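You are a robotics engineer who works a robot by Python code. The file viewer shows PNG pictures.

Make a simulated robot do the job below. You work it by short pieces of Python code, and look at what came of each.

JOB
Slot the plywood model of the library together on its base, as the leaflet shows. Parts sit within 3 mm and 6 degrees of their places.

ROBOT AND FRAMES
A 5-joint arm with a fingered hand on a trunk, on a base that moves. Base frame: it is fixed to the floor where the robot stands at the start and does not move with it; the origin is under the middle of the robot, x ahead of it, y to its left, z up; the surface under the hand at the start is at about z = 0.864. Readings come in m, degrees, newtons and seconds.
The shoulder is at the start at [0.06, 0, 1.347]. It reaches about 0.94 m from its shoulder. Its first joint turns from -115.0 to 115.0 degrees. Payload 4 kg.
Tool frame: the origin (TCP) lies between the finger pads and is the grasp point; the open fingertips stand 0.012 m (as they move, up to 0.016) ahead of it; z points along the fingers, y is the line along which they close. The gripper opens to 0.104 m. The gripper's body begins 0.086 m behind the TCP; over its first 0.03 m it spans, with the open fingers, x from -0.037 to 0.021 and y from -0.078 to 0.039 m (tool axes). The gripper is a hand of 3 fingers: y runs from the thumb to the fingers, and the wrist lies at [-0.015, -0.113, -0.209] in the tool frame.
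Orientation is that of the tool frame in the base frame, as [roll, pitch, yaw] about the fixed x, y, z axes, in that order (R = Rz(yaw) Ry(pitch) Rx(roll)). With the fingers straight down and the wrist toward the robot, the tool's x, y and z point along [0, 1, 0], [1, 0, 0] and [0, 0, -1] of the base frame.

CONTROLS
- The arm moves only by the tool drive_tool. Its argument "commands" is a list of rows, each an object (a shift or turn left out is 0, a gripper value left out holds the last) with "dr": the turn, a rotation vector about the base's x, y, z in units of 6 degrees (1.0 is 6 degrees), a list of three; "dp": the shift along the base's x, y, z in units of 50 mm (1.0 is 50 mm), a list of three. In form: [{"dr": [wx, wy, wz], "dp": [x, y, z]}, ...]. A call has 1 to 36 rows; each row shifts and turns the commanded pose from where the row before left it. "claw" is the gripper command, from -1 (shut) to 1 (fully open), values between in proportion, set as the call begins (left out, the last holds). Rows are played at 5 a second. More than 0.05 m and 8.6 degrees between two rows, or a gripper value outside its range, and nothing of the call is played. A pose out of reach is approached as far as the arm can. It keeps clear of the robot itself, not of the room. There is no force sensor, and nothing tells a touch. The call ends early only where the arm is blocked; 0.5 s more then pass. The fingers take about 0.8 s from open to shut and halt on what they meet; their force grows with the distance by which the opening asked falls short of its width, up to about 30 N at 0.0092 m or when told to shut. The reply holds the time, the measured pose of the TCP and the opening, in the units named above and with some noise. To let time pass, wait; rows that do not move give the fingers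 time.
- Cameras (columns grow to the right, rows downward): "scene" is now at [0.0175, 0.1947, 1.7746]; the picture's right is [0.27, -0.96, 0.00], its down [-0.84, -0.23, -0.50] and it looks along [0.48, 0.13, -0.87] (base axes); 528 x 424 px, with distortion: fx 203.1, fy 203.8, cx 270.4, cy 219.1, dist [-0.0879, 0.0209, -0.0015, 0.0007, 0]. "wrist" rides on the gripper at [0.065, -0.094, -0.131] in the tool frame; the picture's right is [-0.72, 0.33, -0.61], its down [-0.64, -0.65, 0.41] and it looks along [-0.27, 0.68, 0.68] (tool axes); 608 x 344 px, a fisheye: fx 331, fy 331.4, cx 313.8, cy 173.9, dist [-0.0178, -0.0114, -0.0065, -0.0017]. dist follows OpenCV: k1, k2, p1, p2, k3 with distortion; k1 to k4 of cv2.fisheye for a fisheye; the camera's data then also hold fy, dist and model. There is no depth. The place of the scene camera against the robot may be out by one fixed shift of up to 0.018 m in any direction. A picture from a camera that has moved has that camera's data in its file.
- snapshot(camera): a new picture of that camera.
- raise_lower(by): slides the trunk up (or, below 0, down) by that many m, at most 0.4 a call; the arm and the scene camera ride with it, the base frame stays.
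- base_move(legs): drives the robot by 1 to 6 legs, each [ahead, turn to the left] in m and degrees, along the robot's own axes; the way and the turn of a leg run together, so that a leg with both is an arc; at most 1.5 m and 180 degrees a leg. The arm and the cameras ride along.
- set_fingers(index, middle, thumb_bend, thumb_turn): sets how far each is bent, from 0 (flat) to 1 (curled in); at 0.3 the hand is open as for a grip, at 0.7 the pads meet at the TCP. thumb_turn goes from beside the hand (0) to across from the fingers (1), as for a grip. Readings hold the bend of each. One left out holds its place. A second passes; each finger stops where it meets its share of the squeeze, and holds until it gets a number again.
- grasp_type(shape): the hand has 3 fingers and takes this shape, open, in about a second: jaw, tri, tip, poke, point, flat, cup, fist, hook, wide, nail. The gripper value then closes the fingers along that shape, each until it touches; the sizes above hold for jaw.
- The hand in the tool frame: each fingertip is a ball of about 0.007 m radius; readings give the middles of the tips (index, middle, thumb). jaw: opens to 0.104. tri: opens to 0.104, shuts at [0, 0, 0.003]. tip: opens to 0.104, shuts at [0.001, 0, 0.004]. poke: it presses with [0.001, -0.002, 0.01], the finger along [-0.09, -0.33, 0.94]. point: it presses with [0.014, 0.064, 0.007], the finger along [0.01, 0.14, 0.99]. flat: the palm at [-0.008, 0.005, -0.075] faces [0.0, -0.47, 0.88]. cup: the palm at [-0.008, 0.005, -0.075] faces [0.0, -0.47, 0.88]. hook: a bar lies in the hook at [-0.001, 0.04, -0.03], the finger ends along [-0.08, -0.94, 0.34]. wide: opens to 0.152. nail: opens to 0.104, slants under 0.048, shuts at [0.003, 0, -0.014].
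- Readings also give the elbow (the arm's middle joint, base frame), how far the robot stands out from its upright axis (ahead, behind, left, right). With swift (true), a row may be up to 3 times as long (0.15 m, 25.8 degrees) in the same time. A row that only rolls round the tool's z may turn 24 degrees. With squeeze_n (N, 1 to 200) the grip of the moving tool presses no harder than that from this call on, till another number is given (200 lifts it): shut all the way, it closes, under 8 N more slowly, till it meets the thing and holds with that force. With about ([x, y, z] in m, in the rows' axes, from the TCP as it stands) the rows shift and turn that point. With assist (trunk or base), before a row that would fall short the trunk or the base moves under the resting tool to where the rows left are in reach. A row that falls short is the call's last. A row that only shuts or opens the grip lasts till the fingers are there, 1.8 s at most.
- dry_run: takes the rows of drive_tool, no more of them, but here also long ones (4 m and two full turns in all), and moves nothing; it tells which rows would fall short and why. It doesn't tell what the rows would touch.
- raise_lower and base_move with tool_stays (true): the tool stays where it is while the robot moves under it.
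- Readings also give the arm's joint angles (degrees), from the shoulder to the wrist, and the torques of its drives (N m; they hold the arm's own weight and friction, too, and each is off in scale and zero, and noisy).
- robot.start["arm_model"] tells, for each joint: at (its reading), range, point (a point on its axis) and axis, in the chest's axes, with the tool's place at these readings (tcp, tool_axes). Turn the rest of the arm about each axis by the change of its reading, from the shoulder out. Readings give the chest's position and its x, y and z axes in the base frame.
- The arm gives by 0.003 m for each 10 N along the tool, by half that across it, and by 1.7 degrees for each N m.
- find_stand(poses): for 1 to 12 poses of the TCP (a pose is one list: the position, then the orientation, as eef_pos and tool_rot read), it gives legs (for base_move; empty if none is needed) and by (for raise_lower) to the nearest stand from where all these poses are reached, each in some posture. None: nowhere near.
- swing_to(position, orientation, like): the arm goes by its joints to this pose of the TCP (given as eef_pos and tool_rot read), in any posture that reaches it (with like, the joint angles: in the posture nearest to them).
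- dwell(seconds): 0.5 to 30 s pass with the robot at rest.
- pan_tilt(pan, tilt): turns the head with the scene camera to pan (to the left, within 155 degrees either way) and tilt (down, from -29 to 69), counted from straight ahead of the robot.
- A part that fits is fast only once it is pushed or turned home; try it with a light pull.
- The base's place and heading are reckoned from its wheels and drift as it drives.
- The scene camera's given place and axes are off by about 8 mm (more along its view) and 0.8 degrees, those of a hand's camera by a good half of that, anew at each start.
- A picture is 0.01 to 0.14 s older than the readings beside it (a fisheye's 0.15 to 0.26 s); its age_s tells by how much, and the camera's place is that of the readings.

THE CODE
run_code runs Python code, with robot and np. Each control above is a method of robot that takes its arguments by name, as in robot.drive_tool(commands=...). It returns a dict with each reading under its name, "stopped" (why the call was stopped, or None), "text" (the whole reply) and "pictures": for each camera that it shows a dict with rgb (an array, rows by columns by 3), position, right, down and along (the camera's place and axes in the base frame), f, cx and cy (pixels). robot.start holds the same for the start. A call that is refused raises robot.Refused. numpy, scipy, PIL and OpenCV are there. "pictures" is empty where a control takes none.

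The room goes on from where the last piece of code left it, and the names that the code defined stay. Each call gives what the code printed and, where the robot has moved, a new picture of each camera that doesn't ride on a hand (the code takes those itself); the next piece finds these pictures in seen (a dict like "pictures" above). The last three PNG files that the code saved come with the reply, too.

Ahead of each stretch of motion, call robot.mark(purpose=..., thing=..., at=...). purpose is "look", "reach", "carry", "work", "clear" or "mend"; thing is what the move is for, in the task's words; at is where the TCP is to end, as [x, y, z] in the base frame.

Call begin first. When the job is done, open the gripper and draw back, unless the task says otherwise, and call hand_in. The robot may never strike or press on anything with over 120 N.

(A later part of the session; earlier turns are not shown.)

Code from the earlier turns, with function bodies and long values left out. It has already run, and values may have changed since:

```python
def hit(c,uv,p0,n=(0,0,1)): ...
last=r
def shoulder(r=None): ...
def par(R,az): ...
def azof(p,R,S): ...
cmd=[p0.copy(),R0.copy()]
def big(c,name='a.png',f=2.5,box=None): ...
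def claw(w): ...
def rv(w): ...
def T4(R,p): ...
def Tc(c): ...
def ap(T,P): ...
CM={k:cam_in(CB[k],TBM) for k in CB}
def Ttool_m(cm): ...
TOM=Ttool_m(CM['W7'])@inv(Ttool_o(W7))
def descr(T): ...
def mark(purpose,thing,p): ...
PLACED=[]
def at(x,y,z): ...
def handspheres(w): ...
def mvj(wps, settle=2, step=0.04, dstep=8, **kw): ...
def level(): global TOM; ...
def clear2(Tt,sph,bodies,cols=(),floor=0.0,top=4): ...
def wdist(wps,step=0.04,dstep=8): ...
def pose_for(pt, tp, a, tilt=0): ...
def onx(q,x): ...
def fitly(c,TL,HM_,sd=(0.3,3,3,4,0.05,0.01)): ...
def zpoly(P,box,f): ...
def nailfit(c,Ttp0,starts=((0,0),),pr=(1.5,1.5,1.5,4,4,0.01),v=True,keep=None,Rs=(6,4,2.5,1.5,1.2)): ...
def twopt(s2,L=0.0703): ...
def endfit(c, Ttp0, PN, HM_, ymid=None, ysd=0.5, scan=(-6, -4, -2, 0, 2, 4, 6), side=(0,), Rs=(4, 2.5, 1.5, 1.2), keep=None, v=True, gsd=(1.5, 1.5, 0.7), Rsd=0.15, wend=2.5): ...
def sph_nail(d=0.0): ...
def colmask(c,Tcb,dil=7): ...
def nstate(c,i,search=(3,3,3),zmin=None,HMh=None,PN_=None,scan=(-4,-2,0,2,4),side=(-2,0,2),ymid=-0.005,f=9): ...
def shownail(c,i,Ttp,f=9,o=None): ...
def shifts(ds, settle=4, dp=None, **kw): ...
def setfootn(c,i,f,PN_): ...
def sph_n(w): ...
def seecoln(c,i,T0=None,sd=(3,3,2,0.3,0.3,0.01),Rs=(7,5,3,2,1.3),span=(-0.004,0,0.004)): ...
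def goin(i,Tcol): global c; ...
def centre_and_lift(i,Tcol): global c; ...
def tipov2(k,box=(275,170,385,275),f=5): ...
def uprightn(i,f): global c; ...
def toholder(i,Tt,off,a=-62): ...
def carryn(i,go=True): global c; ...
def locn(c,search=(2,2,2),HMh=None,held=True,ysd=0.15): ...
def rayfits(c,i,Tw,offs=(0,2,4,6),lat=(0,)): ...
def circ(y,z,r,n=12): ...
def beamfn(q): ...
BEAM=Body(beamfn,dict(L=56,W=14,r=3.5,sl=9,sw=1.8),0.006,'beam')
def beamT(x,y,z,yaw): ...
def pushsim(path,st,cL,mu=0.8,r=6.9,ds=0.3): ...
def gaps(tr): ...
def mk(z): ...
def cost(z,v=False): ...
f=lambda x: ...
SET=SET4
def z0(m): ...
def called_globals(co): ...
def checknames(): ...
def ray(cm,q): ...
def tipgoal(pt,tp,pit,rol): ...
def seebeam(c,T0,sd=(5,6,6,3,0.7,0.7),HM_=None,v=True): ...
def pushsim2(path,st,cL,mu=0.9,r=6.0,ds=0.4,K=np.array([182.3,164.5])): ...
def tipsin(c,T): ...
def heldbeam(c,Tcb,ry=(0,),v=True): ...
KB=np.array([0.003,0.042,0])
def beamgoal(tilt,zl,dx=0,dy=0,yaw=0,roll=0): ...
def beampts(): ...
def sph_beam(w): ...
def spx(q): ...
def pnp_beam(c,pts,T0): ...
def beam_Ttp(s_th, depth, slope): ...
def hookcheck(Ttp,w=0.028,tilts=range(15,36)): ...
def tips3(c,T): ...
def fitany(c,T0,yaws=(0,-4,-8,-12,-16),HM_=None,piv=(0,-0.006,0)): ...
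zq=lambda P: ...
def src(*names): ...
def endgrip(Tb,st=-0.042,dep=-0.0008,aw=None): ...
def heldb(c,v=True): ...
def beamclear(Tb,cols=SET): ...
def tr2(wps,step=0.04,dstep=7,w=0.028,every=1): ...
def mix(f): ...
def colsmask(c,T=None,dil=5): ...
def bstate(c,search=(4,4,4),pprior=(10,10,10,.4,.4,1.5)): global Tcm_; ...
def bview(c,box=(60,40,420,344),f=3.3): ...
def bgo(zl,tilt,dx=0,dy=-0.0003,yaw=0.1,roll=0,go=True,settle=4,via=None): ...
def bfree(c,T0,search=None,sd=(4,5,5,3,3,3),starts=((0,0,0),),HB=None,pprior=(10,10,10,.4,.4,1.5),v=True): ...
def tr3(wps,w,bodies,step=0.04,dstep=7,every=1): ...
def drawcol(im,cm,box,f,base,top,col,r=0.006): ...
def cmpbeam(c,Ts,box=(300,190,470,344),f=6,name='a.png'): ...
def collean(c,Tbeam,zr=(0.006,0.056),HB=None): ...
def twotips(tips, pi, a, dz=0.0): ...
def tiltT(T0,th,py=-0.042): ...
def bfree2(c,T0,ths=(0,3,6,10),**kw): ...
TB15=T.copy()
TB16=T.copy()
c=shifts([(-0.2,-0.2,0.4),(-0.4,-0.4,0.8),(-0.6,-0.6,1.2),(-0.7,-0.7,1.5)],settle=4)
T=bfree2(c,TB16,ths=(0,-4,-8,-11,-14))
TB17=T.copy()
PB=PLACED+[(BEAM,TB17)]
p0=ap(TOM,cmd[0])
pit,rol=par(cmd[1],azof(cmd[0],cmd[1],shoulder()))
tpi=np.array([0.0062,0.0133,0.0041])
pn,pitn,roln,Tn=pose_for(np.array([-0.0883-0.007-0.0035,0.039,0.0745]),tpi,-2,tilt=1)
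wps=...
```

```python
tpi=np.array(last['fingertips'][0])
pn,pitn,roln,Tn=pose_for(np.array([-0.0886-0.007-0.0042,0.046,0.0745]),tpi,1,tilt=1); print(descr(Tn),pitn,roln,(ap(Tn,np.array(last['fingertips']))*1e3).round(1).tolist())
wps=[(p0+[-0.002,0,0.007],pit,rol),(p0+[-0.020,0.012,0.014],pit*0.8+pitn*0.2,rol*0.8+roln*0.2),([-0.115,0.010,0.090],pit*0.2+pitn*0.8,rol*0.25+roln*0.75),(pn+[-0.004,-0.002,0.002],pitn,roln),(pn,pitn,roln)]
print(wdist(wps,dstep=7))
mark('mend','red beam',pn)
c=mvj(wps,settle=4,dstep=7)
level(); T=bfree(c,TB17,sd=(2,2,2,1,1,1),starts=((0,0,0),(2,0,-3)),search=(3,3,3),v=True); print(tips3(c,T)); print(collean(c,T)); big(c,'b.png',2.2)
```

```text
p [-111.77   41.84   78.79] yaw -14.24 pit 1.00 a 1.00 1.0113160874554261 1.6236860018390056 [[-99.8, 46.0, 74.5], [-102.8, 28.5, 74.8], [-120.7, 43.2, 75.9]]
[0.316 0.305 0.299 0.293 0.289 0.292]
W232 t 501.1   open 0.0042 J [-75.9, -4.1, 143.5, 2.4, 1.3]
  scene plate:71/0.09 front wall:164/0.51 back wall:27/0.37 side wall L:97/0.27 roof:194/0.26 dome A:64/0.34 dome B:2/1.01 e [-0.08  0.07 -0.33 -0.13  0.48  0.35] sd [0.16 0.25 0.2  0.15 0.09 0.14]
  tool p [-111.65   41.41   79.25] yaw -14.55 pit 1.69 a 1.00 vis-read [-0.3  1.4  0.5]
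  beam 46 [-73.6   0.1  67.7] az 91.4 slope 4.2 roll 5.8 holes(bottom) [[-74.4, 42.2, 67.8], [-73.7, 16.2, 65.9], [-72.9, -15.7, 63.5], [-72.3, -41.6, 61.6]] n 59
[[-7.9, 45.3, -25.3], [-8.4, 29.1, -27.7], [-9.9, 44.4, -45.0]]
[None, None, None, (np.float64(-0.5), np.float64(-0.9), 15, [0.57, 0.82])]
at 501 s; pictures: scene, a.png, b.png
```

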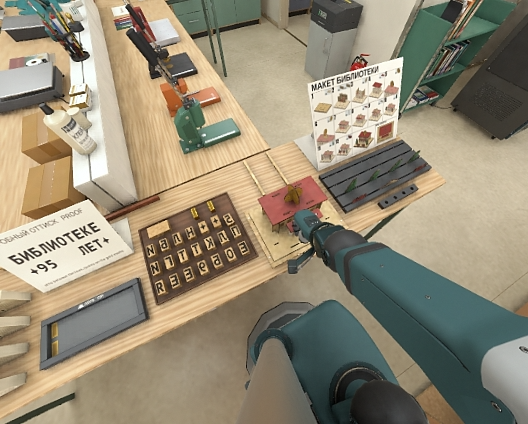

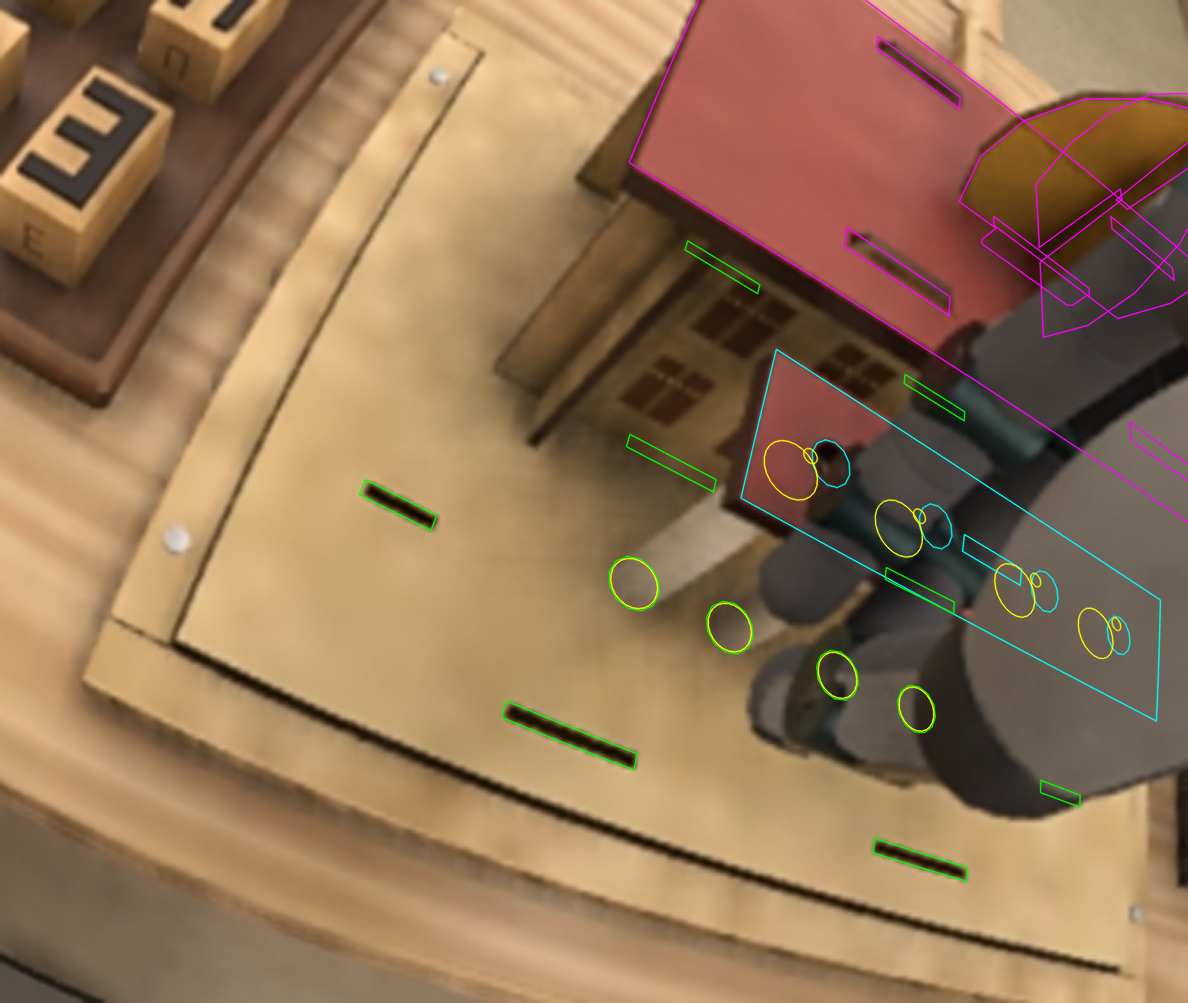

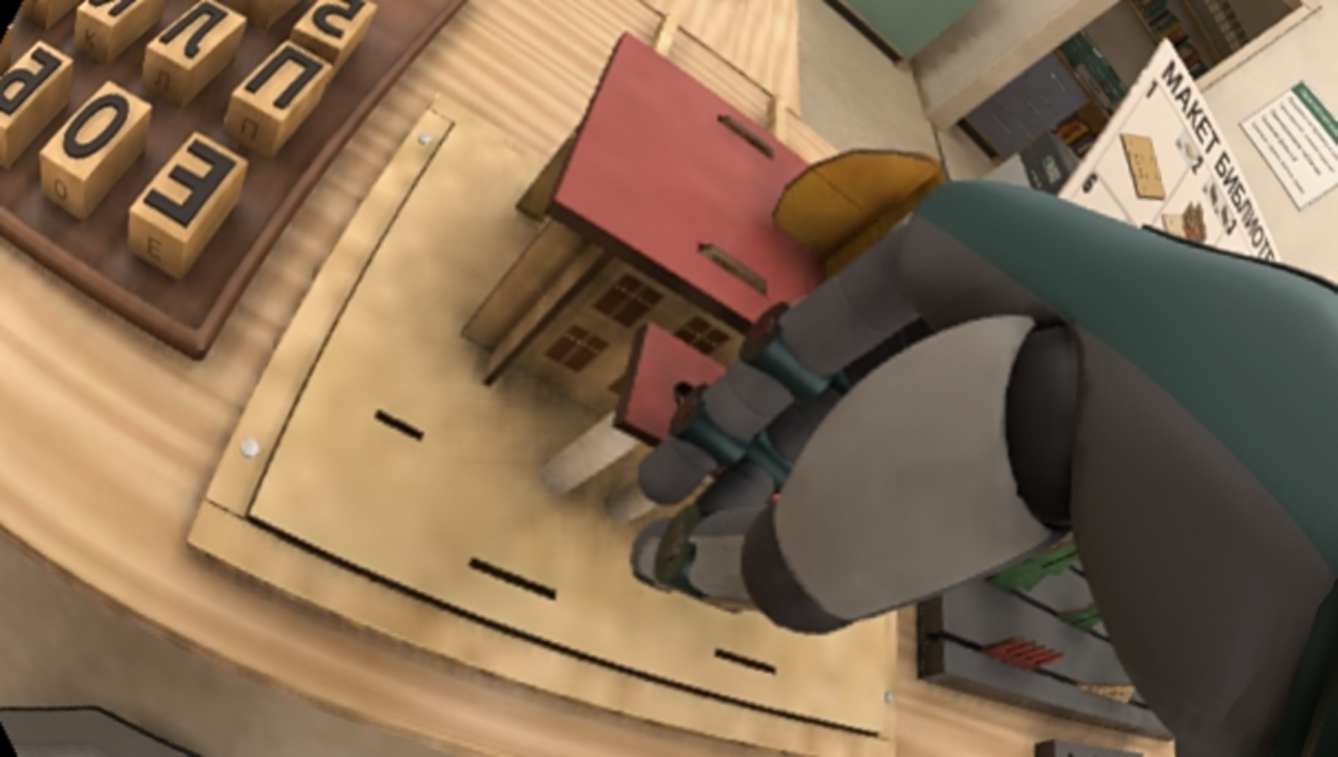

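```python
c=shifts([(2,0,-1.8),(4.5,0,-2),(7,0,-2),(9,0,-2),(10.5,0,-2),(11.6,0,-2),(12.5,0,-2)],settle=4)
level(); T=bfree(c,beamT(-0.068,0,0.066,0),sd=(3,3,3,2,2,2),starts=((0,0,0),(2,0,-2),(2,0,3)),search=None,v=True); print(tips3(c,T)); print(collean(c,T)); big(c,'b.png',6,(200,100,380,260))
```

```text
W233 t 503.4  tq [-0.34, -7.63, -5.62, -0.81, 0.05]
  scene plate:107/0.11 front wall:142/0.64 back wall:32/0.48 side wall L:89/0.19 roof:179/0.26 dome A:53/0.29 e [-2.04 -0.59 -0.18 -0.12  0.5  -0.07] sd [0.07 0.17 0.17 0.11 0.09 0.06]
  tool p [-98.64  42.83  77.04] yaw -14.24 pit 1.59 a 1.39 vis-read [ 1.3  0.3 -0.6]
  beam 32 [-68.9  -2.8  61.3] az 83.6 slope 5.4 roll 3.6 holes(bottom) [[-64.0, 39.0, 62.3], [-66.9, 13.3, 59.9], [-70.4, -18.4, 56.9], [-73.3, -44.1, 54.4]] n 48
[[-9.9, 47.1, -23.5], [-10.4, 30.8, -23.6], [-11.4, 43.4, -42.9]]
[None, None, None, (np.float64(-0.4), np.float64(1.6), 19, [0.61, 0.79])]
at 503 s; pictures: scene, a.png, b.png
```

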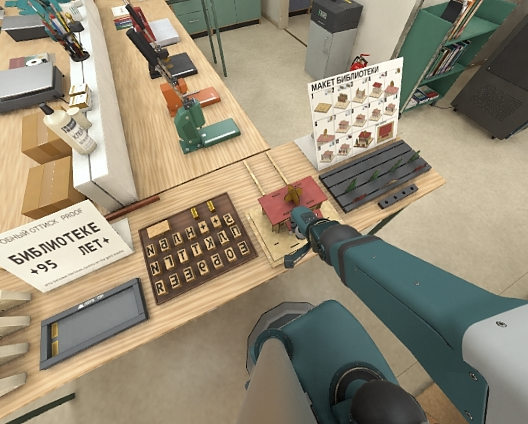

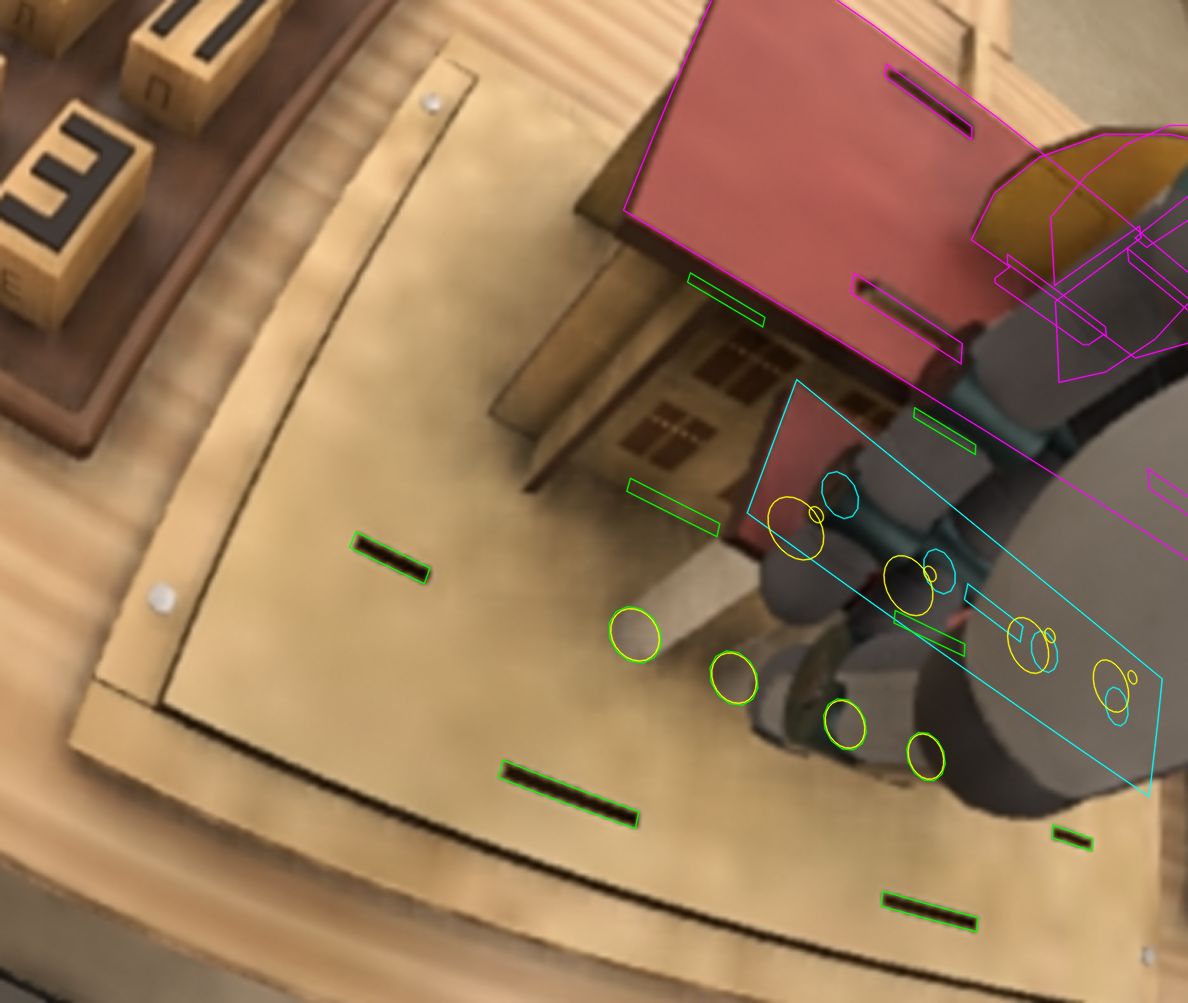

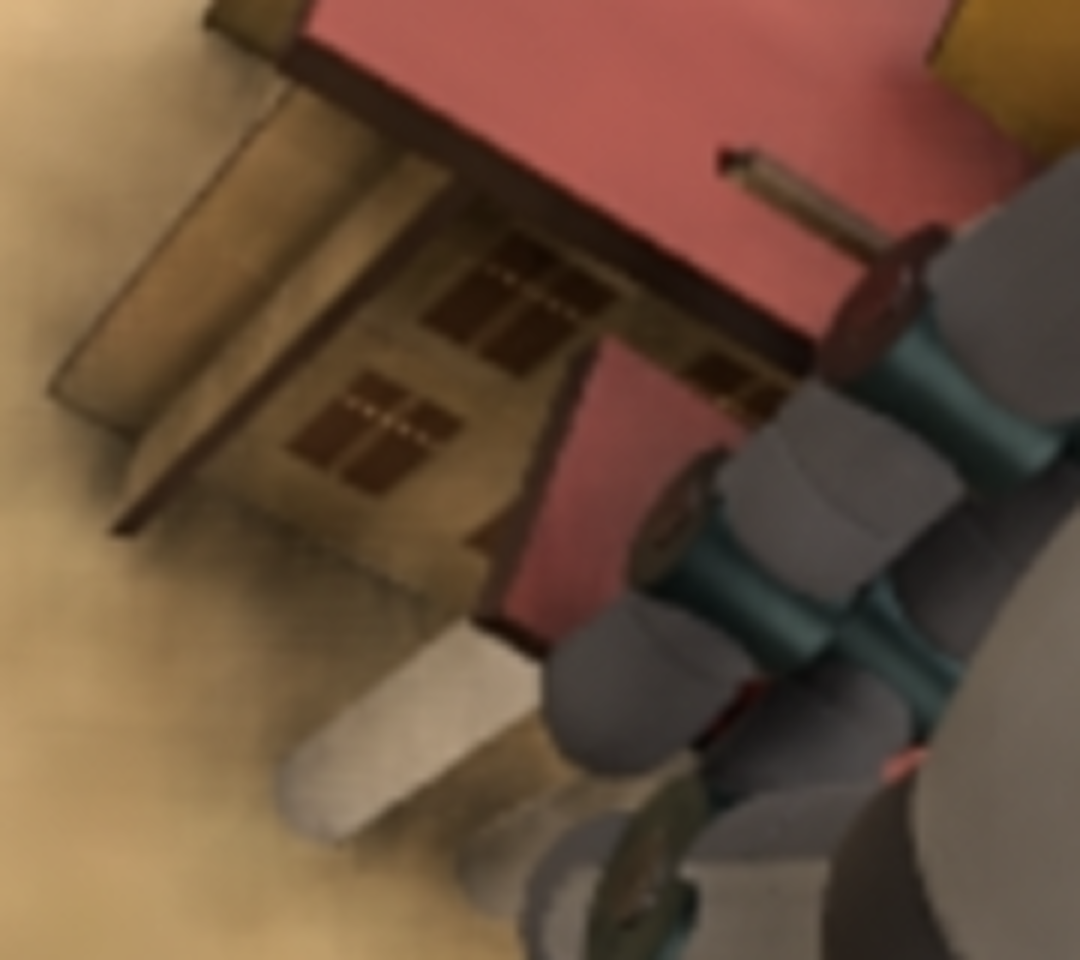

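```python
cm=CM[c['name']]
for z in (0.067,0.070,0.0735):
    print(z,[(hit(cm,uv,z)*1e3).round(1) for uv in ((200+605/6-0.42,100+337/6-0.42),(200+503/6-0.42,100+612/6-0.42))])
```

```text
Traceback (most recent call last):
  File "code341", line 3, in <module>
    print(z,[(hit(cm,uv,z)*1e3).round(1) for uv in ((200+605/6-0.42,100+337/6-0.42),(200+503/6-0.42,100+612/6-0.42))])
              ~~~^^^^^^^^^
  File "code2", line 34, in hit
    D=ray(c,uv); n=np.array(n,float); t=((np.array(p0)-c['position'])@n)/(D@n); return c['position']+D*t[:,None]
                                                                                                       ~^^^^^^^^
IndexError: invalid index to scalar variable.
at 503 s; pictures: none, as the robot has not moved
```

```python
for z in (0.067,0.070,0.0735):
    print(z,(hit(cm,np.array([(200+605/6-0.42,100+337/6-0.42),(200+503/6-0.42,100+612/6-0.42)]),z)*1e3).round(1).tolist())
```

```text
0.067 [[-45.3, 50.8, 67.0], [-80.9, 55.9, 67.0]]
0.07 [[-48.2, 52.4, 70.0], [-83.0, 57.4, 70.0]]
0.0735 [[-51.6, 54.3, 73.5], [-85.5, 59.2, 73.5]]
at 503 s; pictures: none, as the robot has not moved
```

```python
c=shifts([(-2,0,0),(-6,-1,0),(-13,-3,0)],settle=4)
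level(); T=bfree(c,beamT(-0.070,-0.0005,0.064,0),sd=(2,2,2,1,1,1),starts=((0,0,0),),search=None,v=True); print(tips3(c,T)); print(collean(c,T)); big(c,'b.png',6,(200,100,380,260))
```

```text
W234 t 504.9  tq [-0.35, -6.69, -5.79, -0.79, 0.05]
  scene plate:68/0.11 front wall:156/0.52 back wall:31/0.43 side wall L:90/0.27 roof:196/0.26 dome A:66/0.38 dome B:2/0.91 e [-0.78 -0.13 -1.48 -0.19  0.5  -0.01] sd [0.16 0.25 0.2  0.15 0.09 0.13]
  tool p [-111.53   39.41   76.5 ] yaw -14.95 pit 1.68 a 1.20 vis-read [ 0.1 -0.2  0.6]
  beam 55 [-72.9  -0.2  69.1] az 86.6 slope 2.7 roll 10.2 holes(bottom) [[-69.8, 41.8, 68.1], [-71.4, 15.9, 66.9], [-73.3, -16.0, 65.4], [-74.9, -42.0, 64.2]] n 71
[[-7.9, 40.8, -29.2], [-7.9, 24.4, -30.4], [-11.4, 38.3, -48.6]]
[None, None, None, (np.float64(-0.2), np.float64(1.3), 18, [0.56, 0.83])]
at 505 s; pictures: scene, a.png, b.png
```

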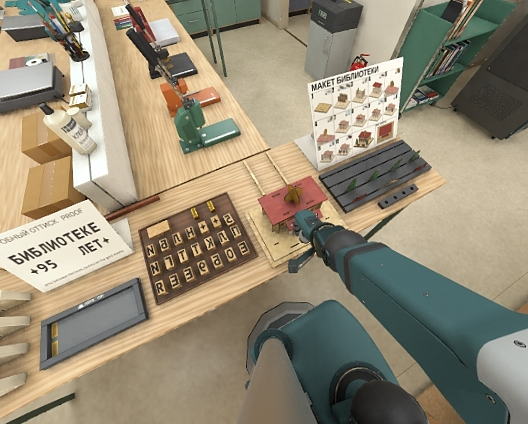

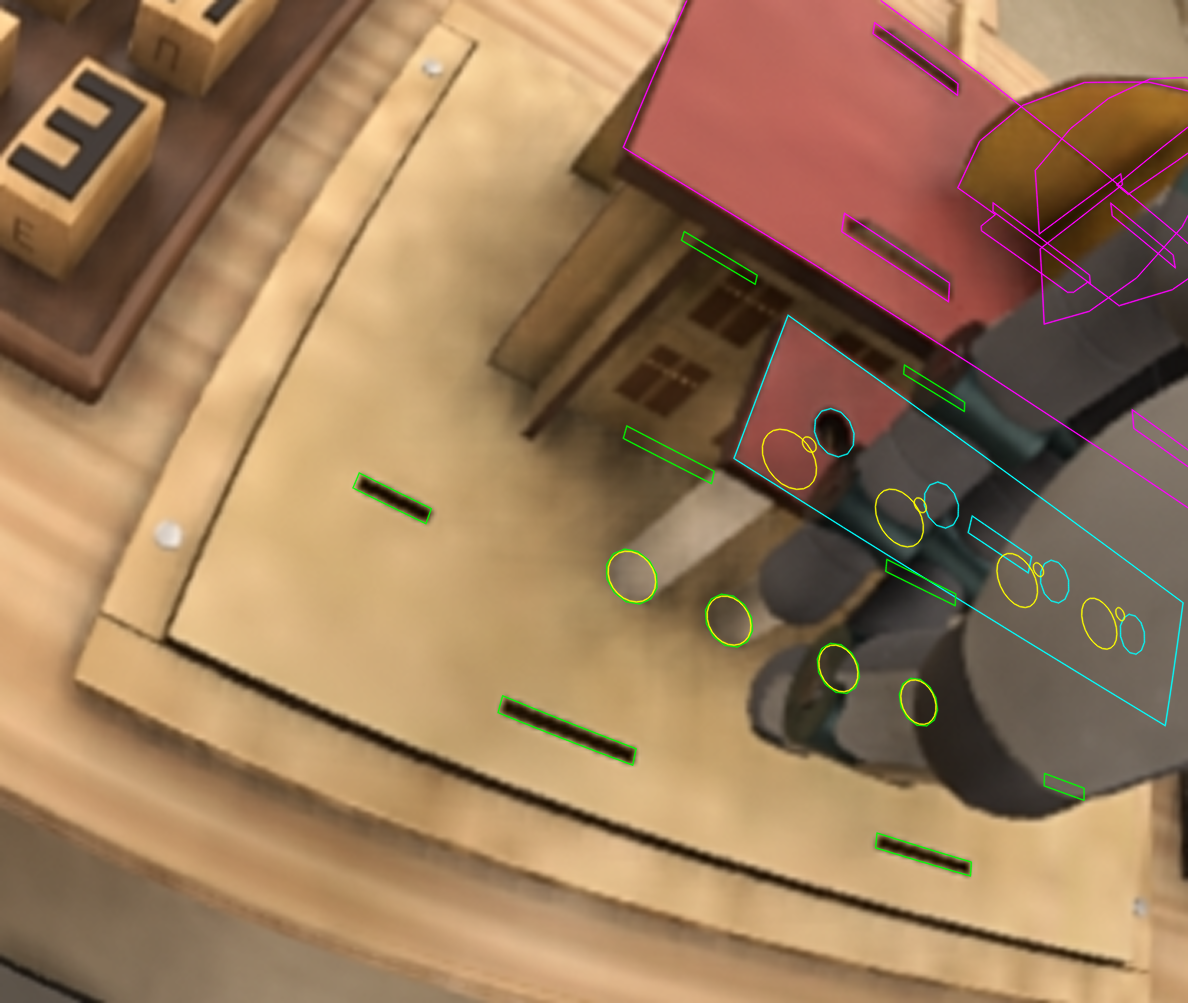

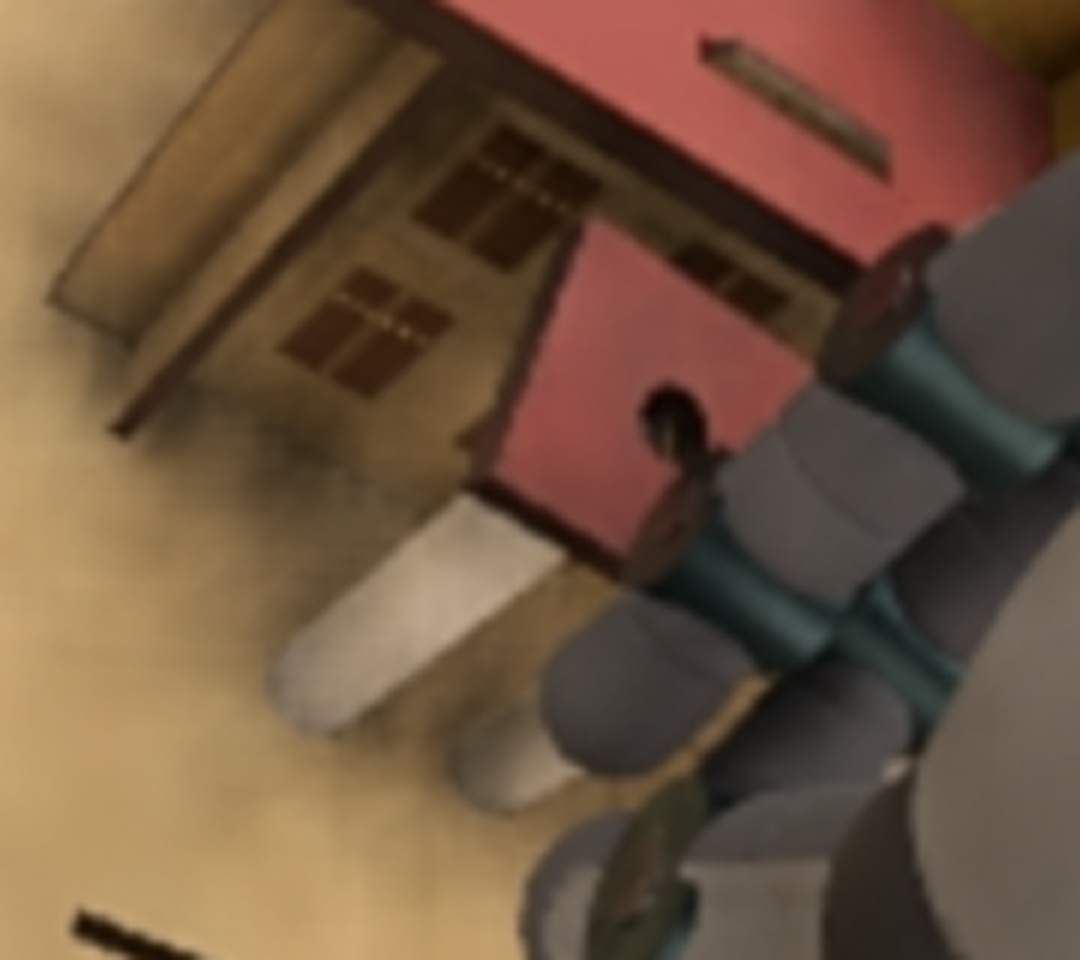

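```python
TB18=T.copy(); print((ap(Ttool_m(CM[c['name']]),np.array(c['r']['fingertips']))*1e3).round(1).tolist())
c=shifts([(2.5,1,-2.3),(5,1.5,-2.5),(7.5,1.5,-2.2),(9.7,1.5,-1.6),(11.6,1.5,-1.0),(13,1.5,-0.6),(14,1.5,-0.4)],settle=4)
level(); T=bfree(c,beamT(-0.068,0,0.066,0),sd=(3,3,3,2,2,2),starts=((0,0,0),(2,0,-2),(2,0,3)),search=None,v=False); print((ap(Ttool_m(CM[c['name']]),np.array(c['r']['fingertips']))*1e3).round(1).tolist()); print(collean(c,T)); big(c,'b.png',6,(200,100,380,260))
```

```text
[[-100.6, 42.1, 73.6], [-102.7, 26.0, 72.6], [-120.4, 40.9, 73.5]]
W235 t 507.2  tq [-0.27, -7.66, -5.66, -0.82, 0.06]
  scene plate:102/0.12 front wall:139/0.36 back wall:31/0.68 side wall L:88/0.51 roof:197/0.26 dome A:60/0.35 dome B:1/0.50 e [-0.62  1.45 -0.04 -0.18  0.54  0.03] sd [0.07 0.17 0.17 0.11 0.08 0.06]
  tool p [-98.    41.22  76.25] yaw -14.36 pit 1.71 a 1.22 vis-read [-0.1 -1.6 -0.7]
  beam 46 [-72.1  -0.1  67.8] az 85.9 slope 3.5 roll 11.7 holes(bottom) [[-68.5, 41.8, 67.4], [-70.3, 15.9, 65.8], [-72.6, -15.9, 63.9], [-74.4, -41.8, 62.3]] n 62
[[-87.1, 44.1, 73.4], [-89.0, 27.9, 72.4], [-106.8, 42.6, 73.3]]
[None, None, None, (np.float64(-0.2), np.float64(2.1), 17, [0.61, 0.79])]
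at 507 s; pictures: scene, b.png
```

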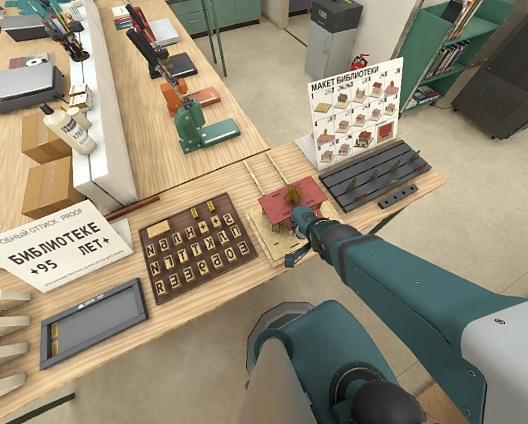

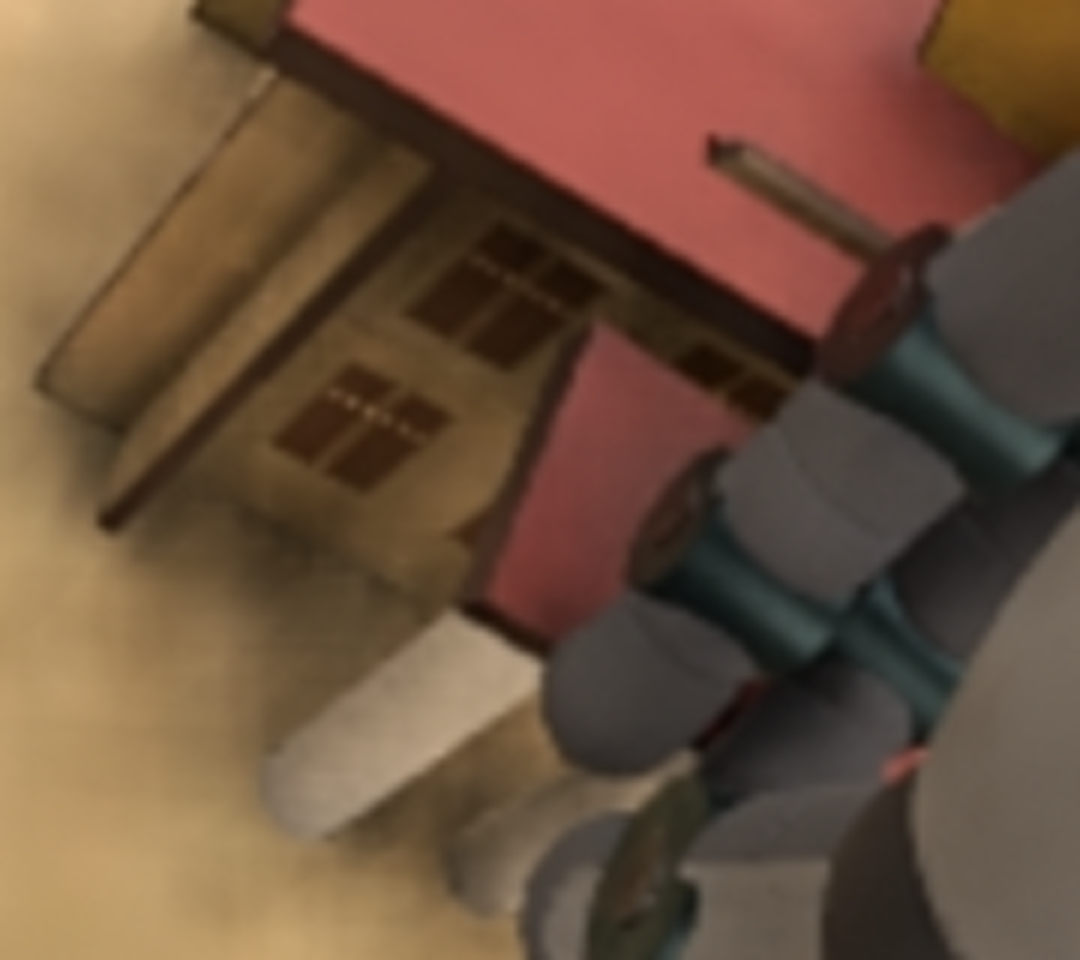

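```python
c=shifts([(1.3,0,-0.3),(2.5,0,-0.3),(3.6,0,-0.3)],settle=4)
level(); T=bfree(c,beamT(-0.067,0,0.066,0),sd=(3,3,3,2,2,2),starts=((0,0,0),(2,0,-2),(2,0,3)),search=None,v=False); print((ap(Ttool_m(CM[c['name']]),np.array(c['r']['fingertips']))*1e3).round(1).tolist()); print(collean(c,T)); big(c,'b.png',6,(200,100,380,260))
```

```text
W236 t 508.7  tq [-0.37, -7.66, -5.53, -0.82, 0.05]
  scene plate:110/0.10 front wall:130/0.63 back wall:28/0.44 side wall L:91/0.23 roof:175/0.26 dome A:58/0.31 e [-0.74 -0.65 -0.95 -0.17  0.45 -0.1 ] sd [0.07 0.16 0.16 0.11 0.08 0.06]
  tool p [-94.25  40.35  75.69] yaw -14.31 pit 1.65 a 1.32 vis-read [0.1 0.3 0.3]
  beam 32 [-73.9  -0.9  65.5] az 82.2 slope 3.8 roll 8.7 holes(bottom) [[-67.7, 40.7, 65.3], [-71.2, 15.0, 63.6], [-75.5, -16.6, 61.4], [-79.1, -42.3, 59.7]] n 46
[[-83.3, 43.2, 72.8], [-85.2, 27.0, 71.8], [-103.1, 41.7, 72.7]]
[None, None, None, (np.float64(-0.5), np.float64(3.0), 17, [0.62, 0.79])]
at 509 s; pictures: scene, b.png
```

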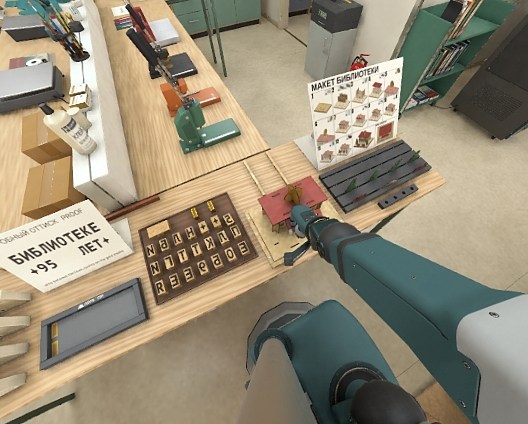

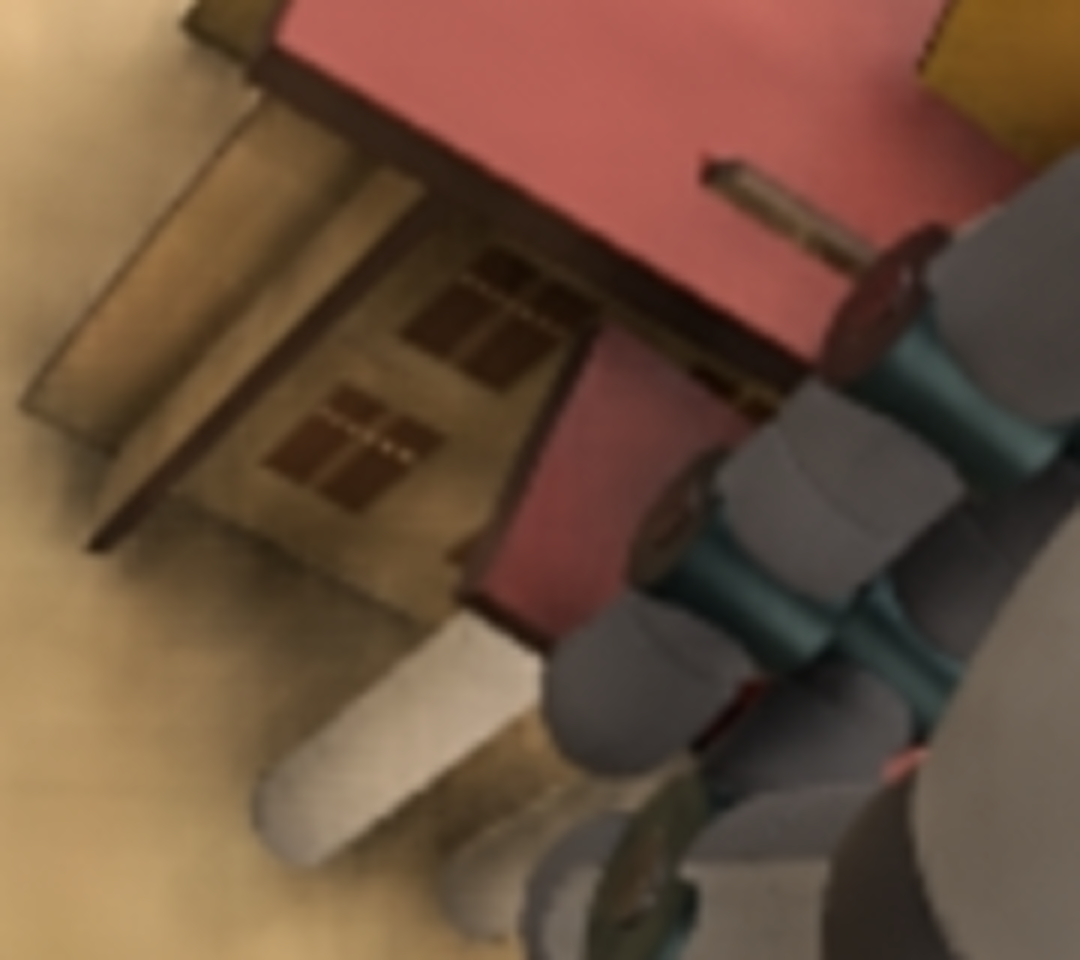

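```python
cm=CM[c['name']]
for z in (0.067,0.070,0.0735,0.077,0.080):
    print(z,(hit(cm,np.array([(200+607/6-0.42,100+322/6-0.42),(200+478/6-0.42,100+592/6-0.42)]),z)*1e3).round(1).tolist())
def bprior(c,hyps):
    Tm=Tc(CM[c['name']]); out=[]
    for (x3,z3,x0,roll) in hyps:
        p3=np.array([x3,0.0412,z3]); p0_=np.array([x0,-0.0425,0.0612+0.006*abs(np.tan(np.radians(roll)))]); y=(p3-p0_)/np.linalg.norm(p3-p0_); zf=np.cross([0,0,-1],y); zf/=np.linalg.norm(zf); xd=np.cross(y,zf)
        R=np.c_[xd,y,zf]@rv(np.radians([0,-roll,0])); out.append(T4(R,p3-R@KB))
    return out
Ts=bprior(c,[(-0.066,0.067,-0.072,13),(-0.066,0.064,-0.072,13)]); print([np.degrees(np.arcsin(t[2,2])) for t in Ts]); cmpbeam(c,Ts,box=(230,110,400,270))
```

```text
0.067 [[-40.2, 49.0, 67.0], [-76.8, 56.8, 67.0]]
0.07 [[-43.2, 50.7, 70.0], [-78.9, 58.3, 70.0]]
0.0735 [[-46.7, 52.6, 73.5], [-81.4, 60.0, 73.5]]
0.077 [[-50.1, 54.5, 77.0], [-83.9, 61.7, 77.0]]
0.08 [[-53.1, 56.2, 80.0], [-86.1, 63.2, 80.0]]
[np.float64(12.981732306321103), np.float64(12.998120379808865)]
at 509 s; pictures: a.png
```

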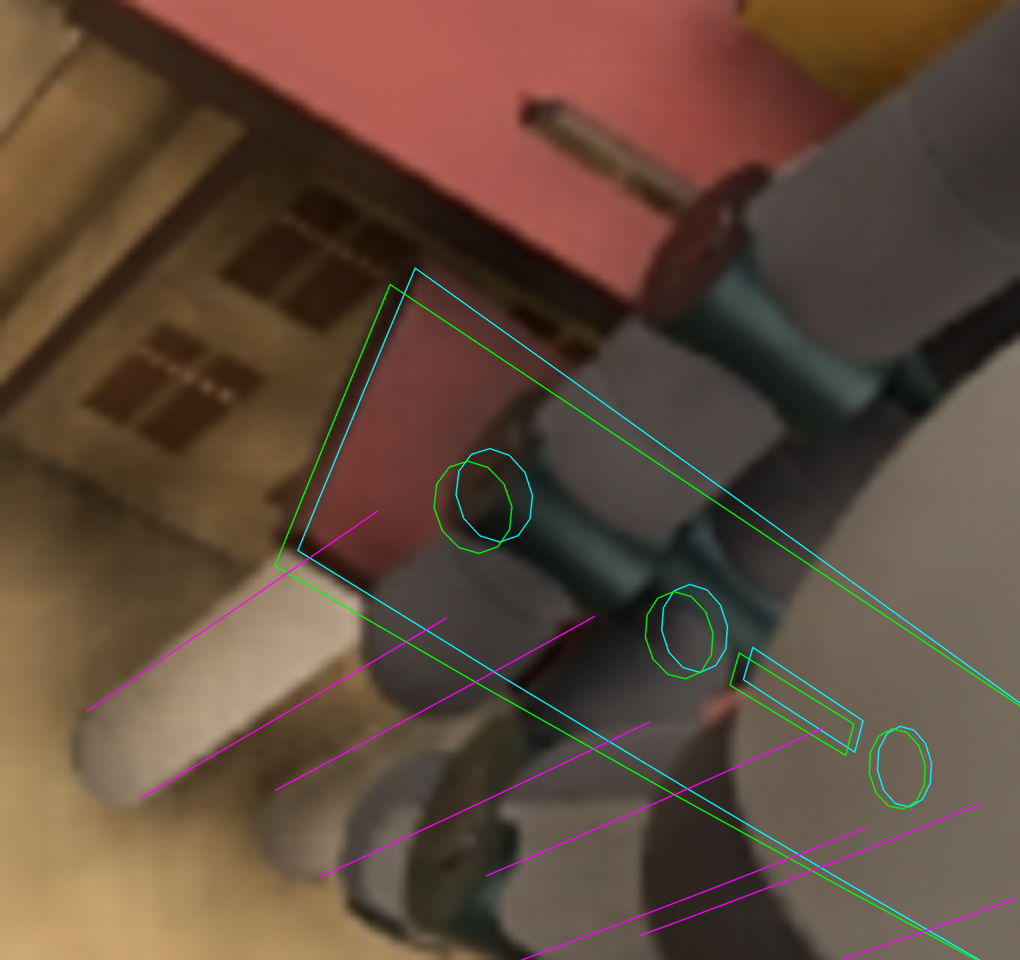

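```python
c=shifts([(0.8,0,0),(0.8,0,0),(-2,0,0.5),(-7,-1,1),(-15,-6,2)],settle=4)
level(); T=bfree(c,beamT(-0.070,-0.0005,0.065,0),sd=(3,3,3,2,2,2),starts=((0,0,0),(2,0,3)),search=None,v=True); print(collean(c,T)); big(c,'b.png',6,(200,100,380,260))
```

```text
W237 t 510.7  tq [-0.68, -6.59, -5.89, -0.89, 0.1]
  scene plate:84/0.10 front wall:148/0.52 back wall:24/0.42 side wall L:88/0.23 roof:185/0.23 dome A:64/0.29 dome B:16/0.21 e [-0.14 -1.32 -0.8  -0.16  0.52  0.03] sd [0.1  0.2  0.19 0.13 0.09 0.09]
  tool p [-109.07   33.78   78.44] yaw -15.47 pit 1.71 a 1.11 vis-read [-0.6  1.1 -0.1]
  beam 77 [-69.   -1.4  67.6] az 83.5 slope 2.1 roll 15.2 holes(bottom) [[-63.5, 40.3, 66.2], [-66.4, 14.5, 65.3], [-70.0, -17.3, 64.1], [-72.9, -43.1, 63.1]] n 96
[None, None, (np.float64(0.2), np.float64(0.3), 13, [0.66, 0.75]), (np.float64(-0.4), np.float64(2.4), 20, [0.55, 0.84])]
at 511 s; pictures: scene, a.png, b.png
```

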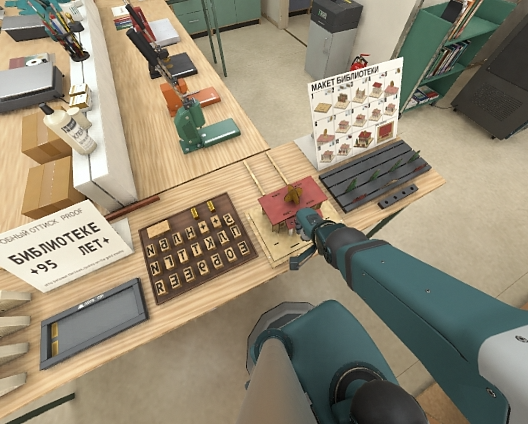

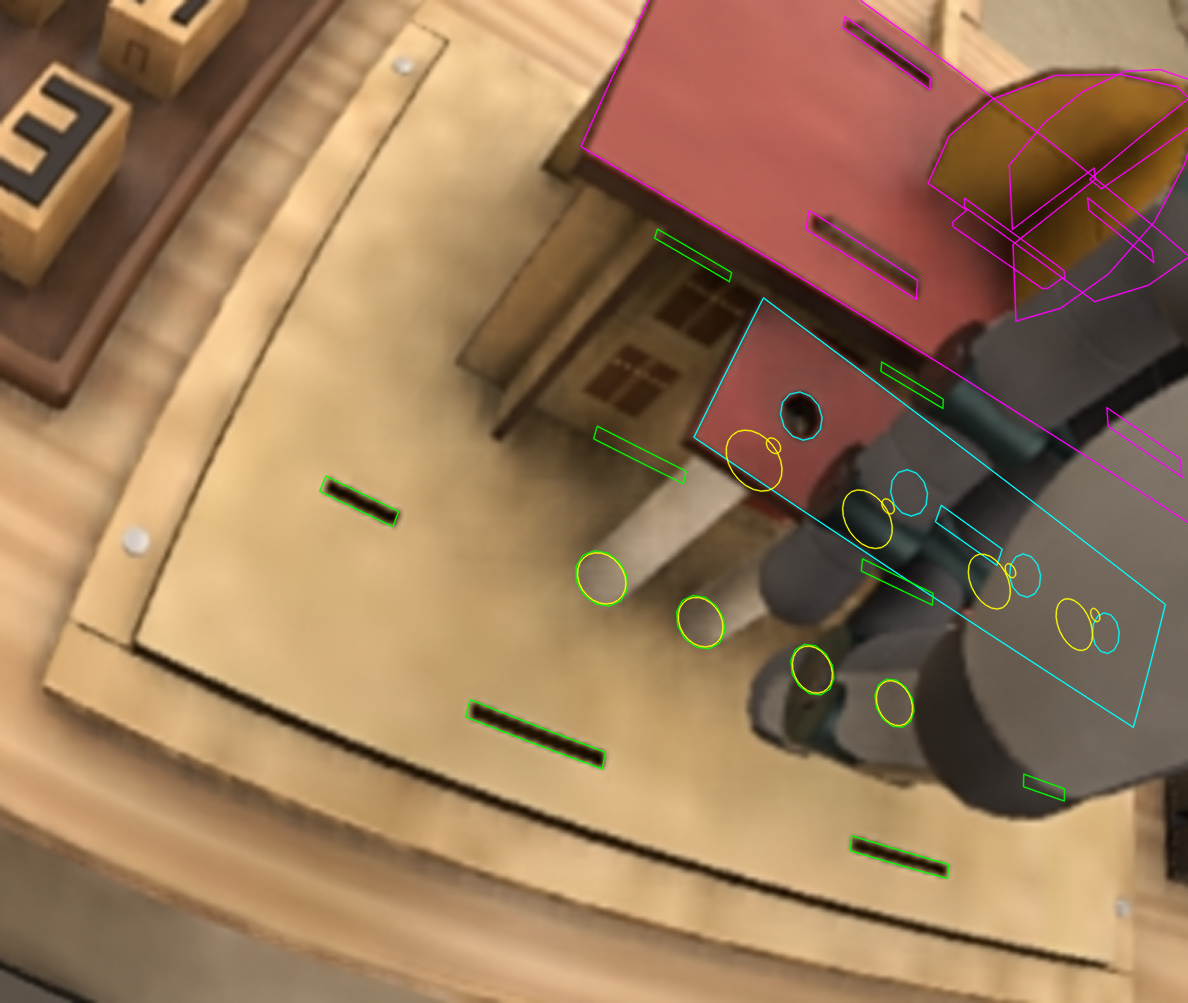

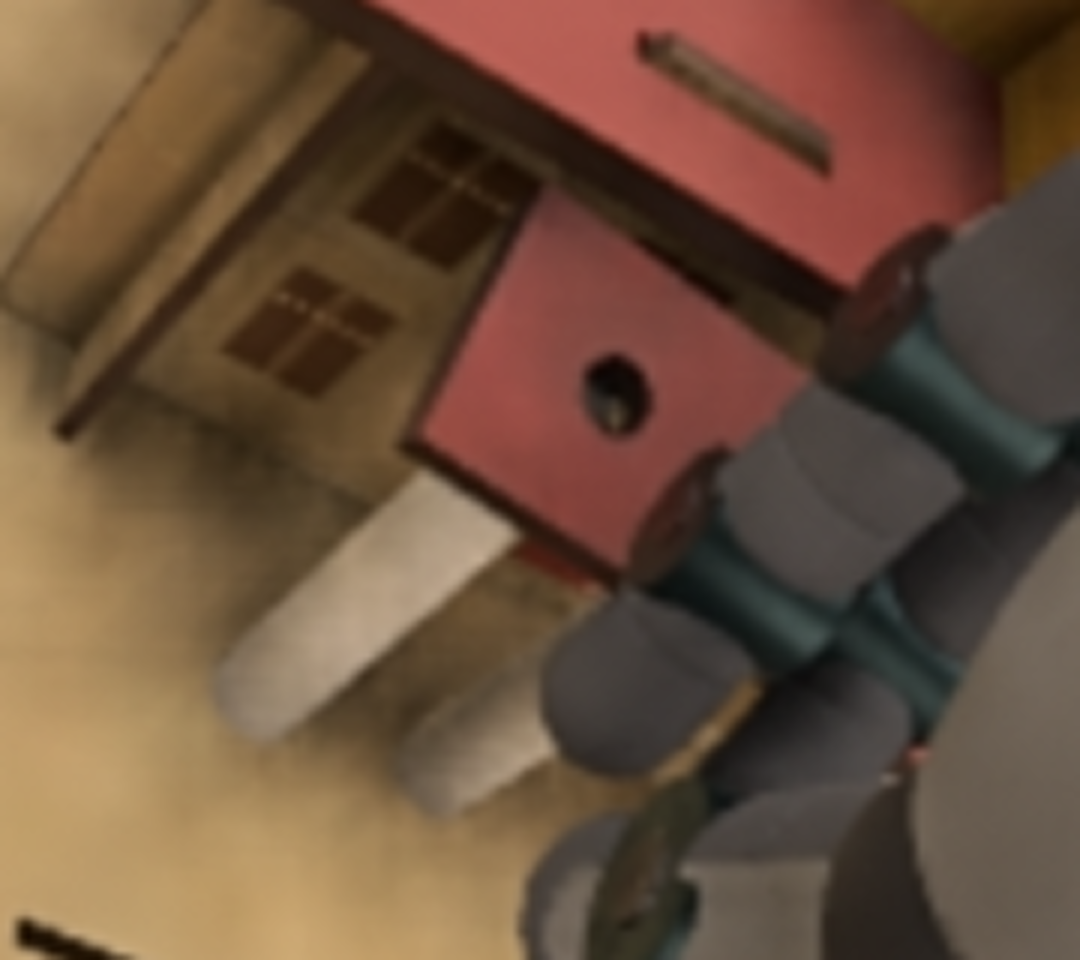

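```python
TB19=T.copy(); level(); PB=PLACED+[(BEAM,TB19)]
p0=ap(TOM,cmd[0]); pit,rol=par(cmd[1],azof(cmd[0],cmd[1],shoulder()))
tpi=np.array([0.006,0.0258,0.0032])
pn,pitn,roln,Tn=pose_for(np.array([-0.0645,0.002,0.0835]),tpi,-10,tilt=7); print(descr(Tn),pitn,roln,clear2(Tn,handspheres(0.036),PB,SET,top=3),clear2(at(0,0,-0.009)@Tn,handspheres(0.036),PLACED,SET,top=3))
mark('work','red beam',pn+[0,0,-0.009])
c=mvj([(p0+[0.002,-0.012,0.016],pit*0.6+pitn*0.4,rol*0.6+roln*0.4)],settle=0,dstep=7)
wps=[(pn+[-0.012,0.006,0.008],pitn,roln*0.85),(pn+[-0.002,0,0.003],pitn,roln),(pn,pitn,roln)]
c=mvj(wps,settle=4,dstep=7,claw=claw(0.036))
level(); T=bfree(c,TB19,sd=(2,2,2,2,2,2),search=(2,2,2),v=True); print(tips3(c,T)); print(collean(c,T)); print((ap(Ttool_m(CM[c['name']]),np.array(c['r']['fingertips']))*1e3).round(1).tolist())
```

```text
p [-91.02  -0.76  84.52] yaw -5.65 pit 7.00 a -10.00 7.984520741354149 -14.11115989590801 [(3.4, 'beam', 'index'), (5.1, 'roof', 'index'), (10.4, 'col1', 'middle')] [(1.3, 'roof', 'index'), (1.4, 'col1', 'middle'), (5.7, 'col2', 'index')]
W238 t 512.0   open 0.0042 J [-73.7, -5.8, 142.7, 2.1, -4.7]
W239 t 513.7   open 0.0335 J [-72.3, -1.1, 142.2, -5.8, -14.1]
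  scene plate:132/0.07 front wall:165/0.26 back wall:13/0.92 side wall L:108/0.37 roof:224/0.26 dome A:59/0.46 dome B:22/0.22 e [-0.24 -0.72 -0.65 -0.11  0.58 -0.05] sd [0.07 0.12 0.14 0.09 0.08 0.06]
  tool p [-89.78  -0.38  83.32] yaw -5.70 pit 7.34 a -9.74 vis-read [ 0.4  0.5 -0.3]
  beam 160 [-68.3  -1.5  67. ] az 83.8 slope 2.0 roll 15.7 holes(bottom) [[-62.9, 40.3, 65.7], [-65.7, 14.4, 64.7], [-69.2, -17.4, 63.6], [-72.0, -43.2, 62.7]] n 198
[[-13.0, 5.0, 7.2], [-16.4, -11.8, 8.8], [-22.5, -2.0, -42.1]]
[None, (np.float64(-0.2), np.float64(-0.2), 14, [0.68, 0.73]), (np.float64(0.0), np.float64(1.5), 19, [0.55, 0.84]), (np.float64(-0.4), np.float64(1.3), 21, [0.4, 0.92])]
[[-64.4, 2.6, 81.7], [-65.6, -14.3, 84.8], [-114.9, 1.2, 77.3]]
at 514 s; pictures: scene, a.png
```

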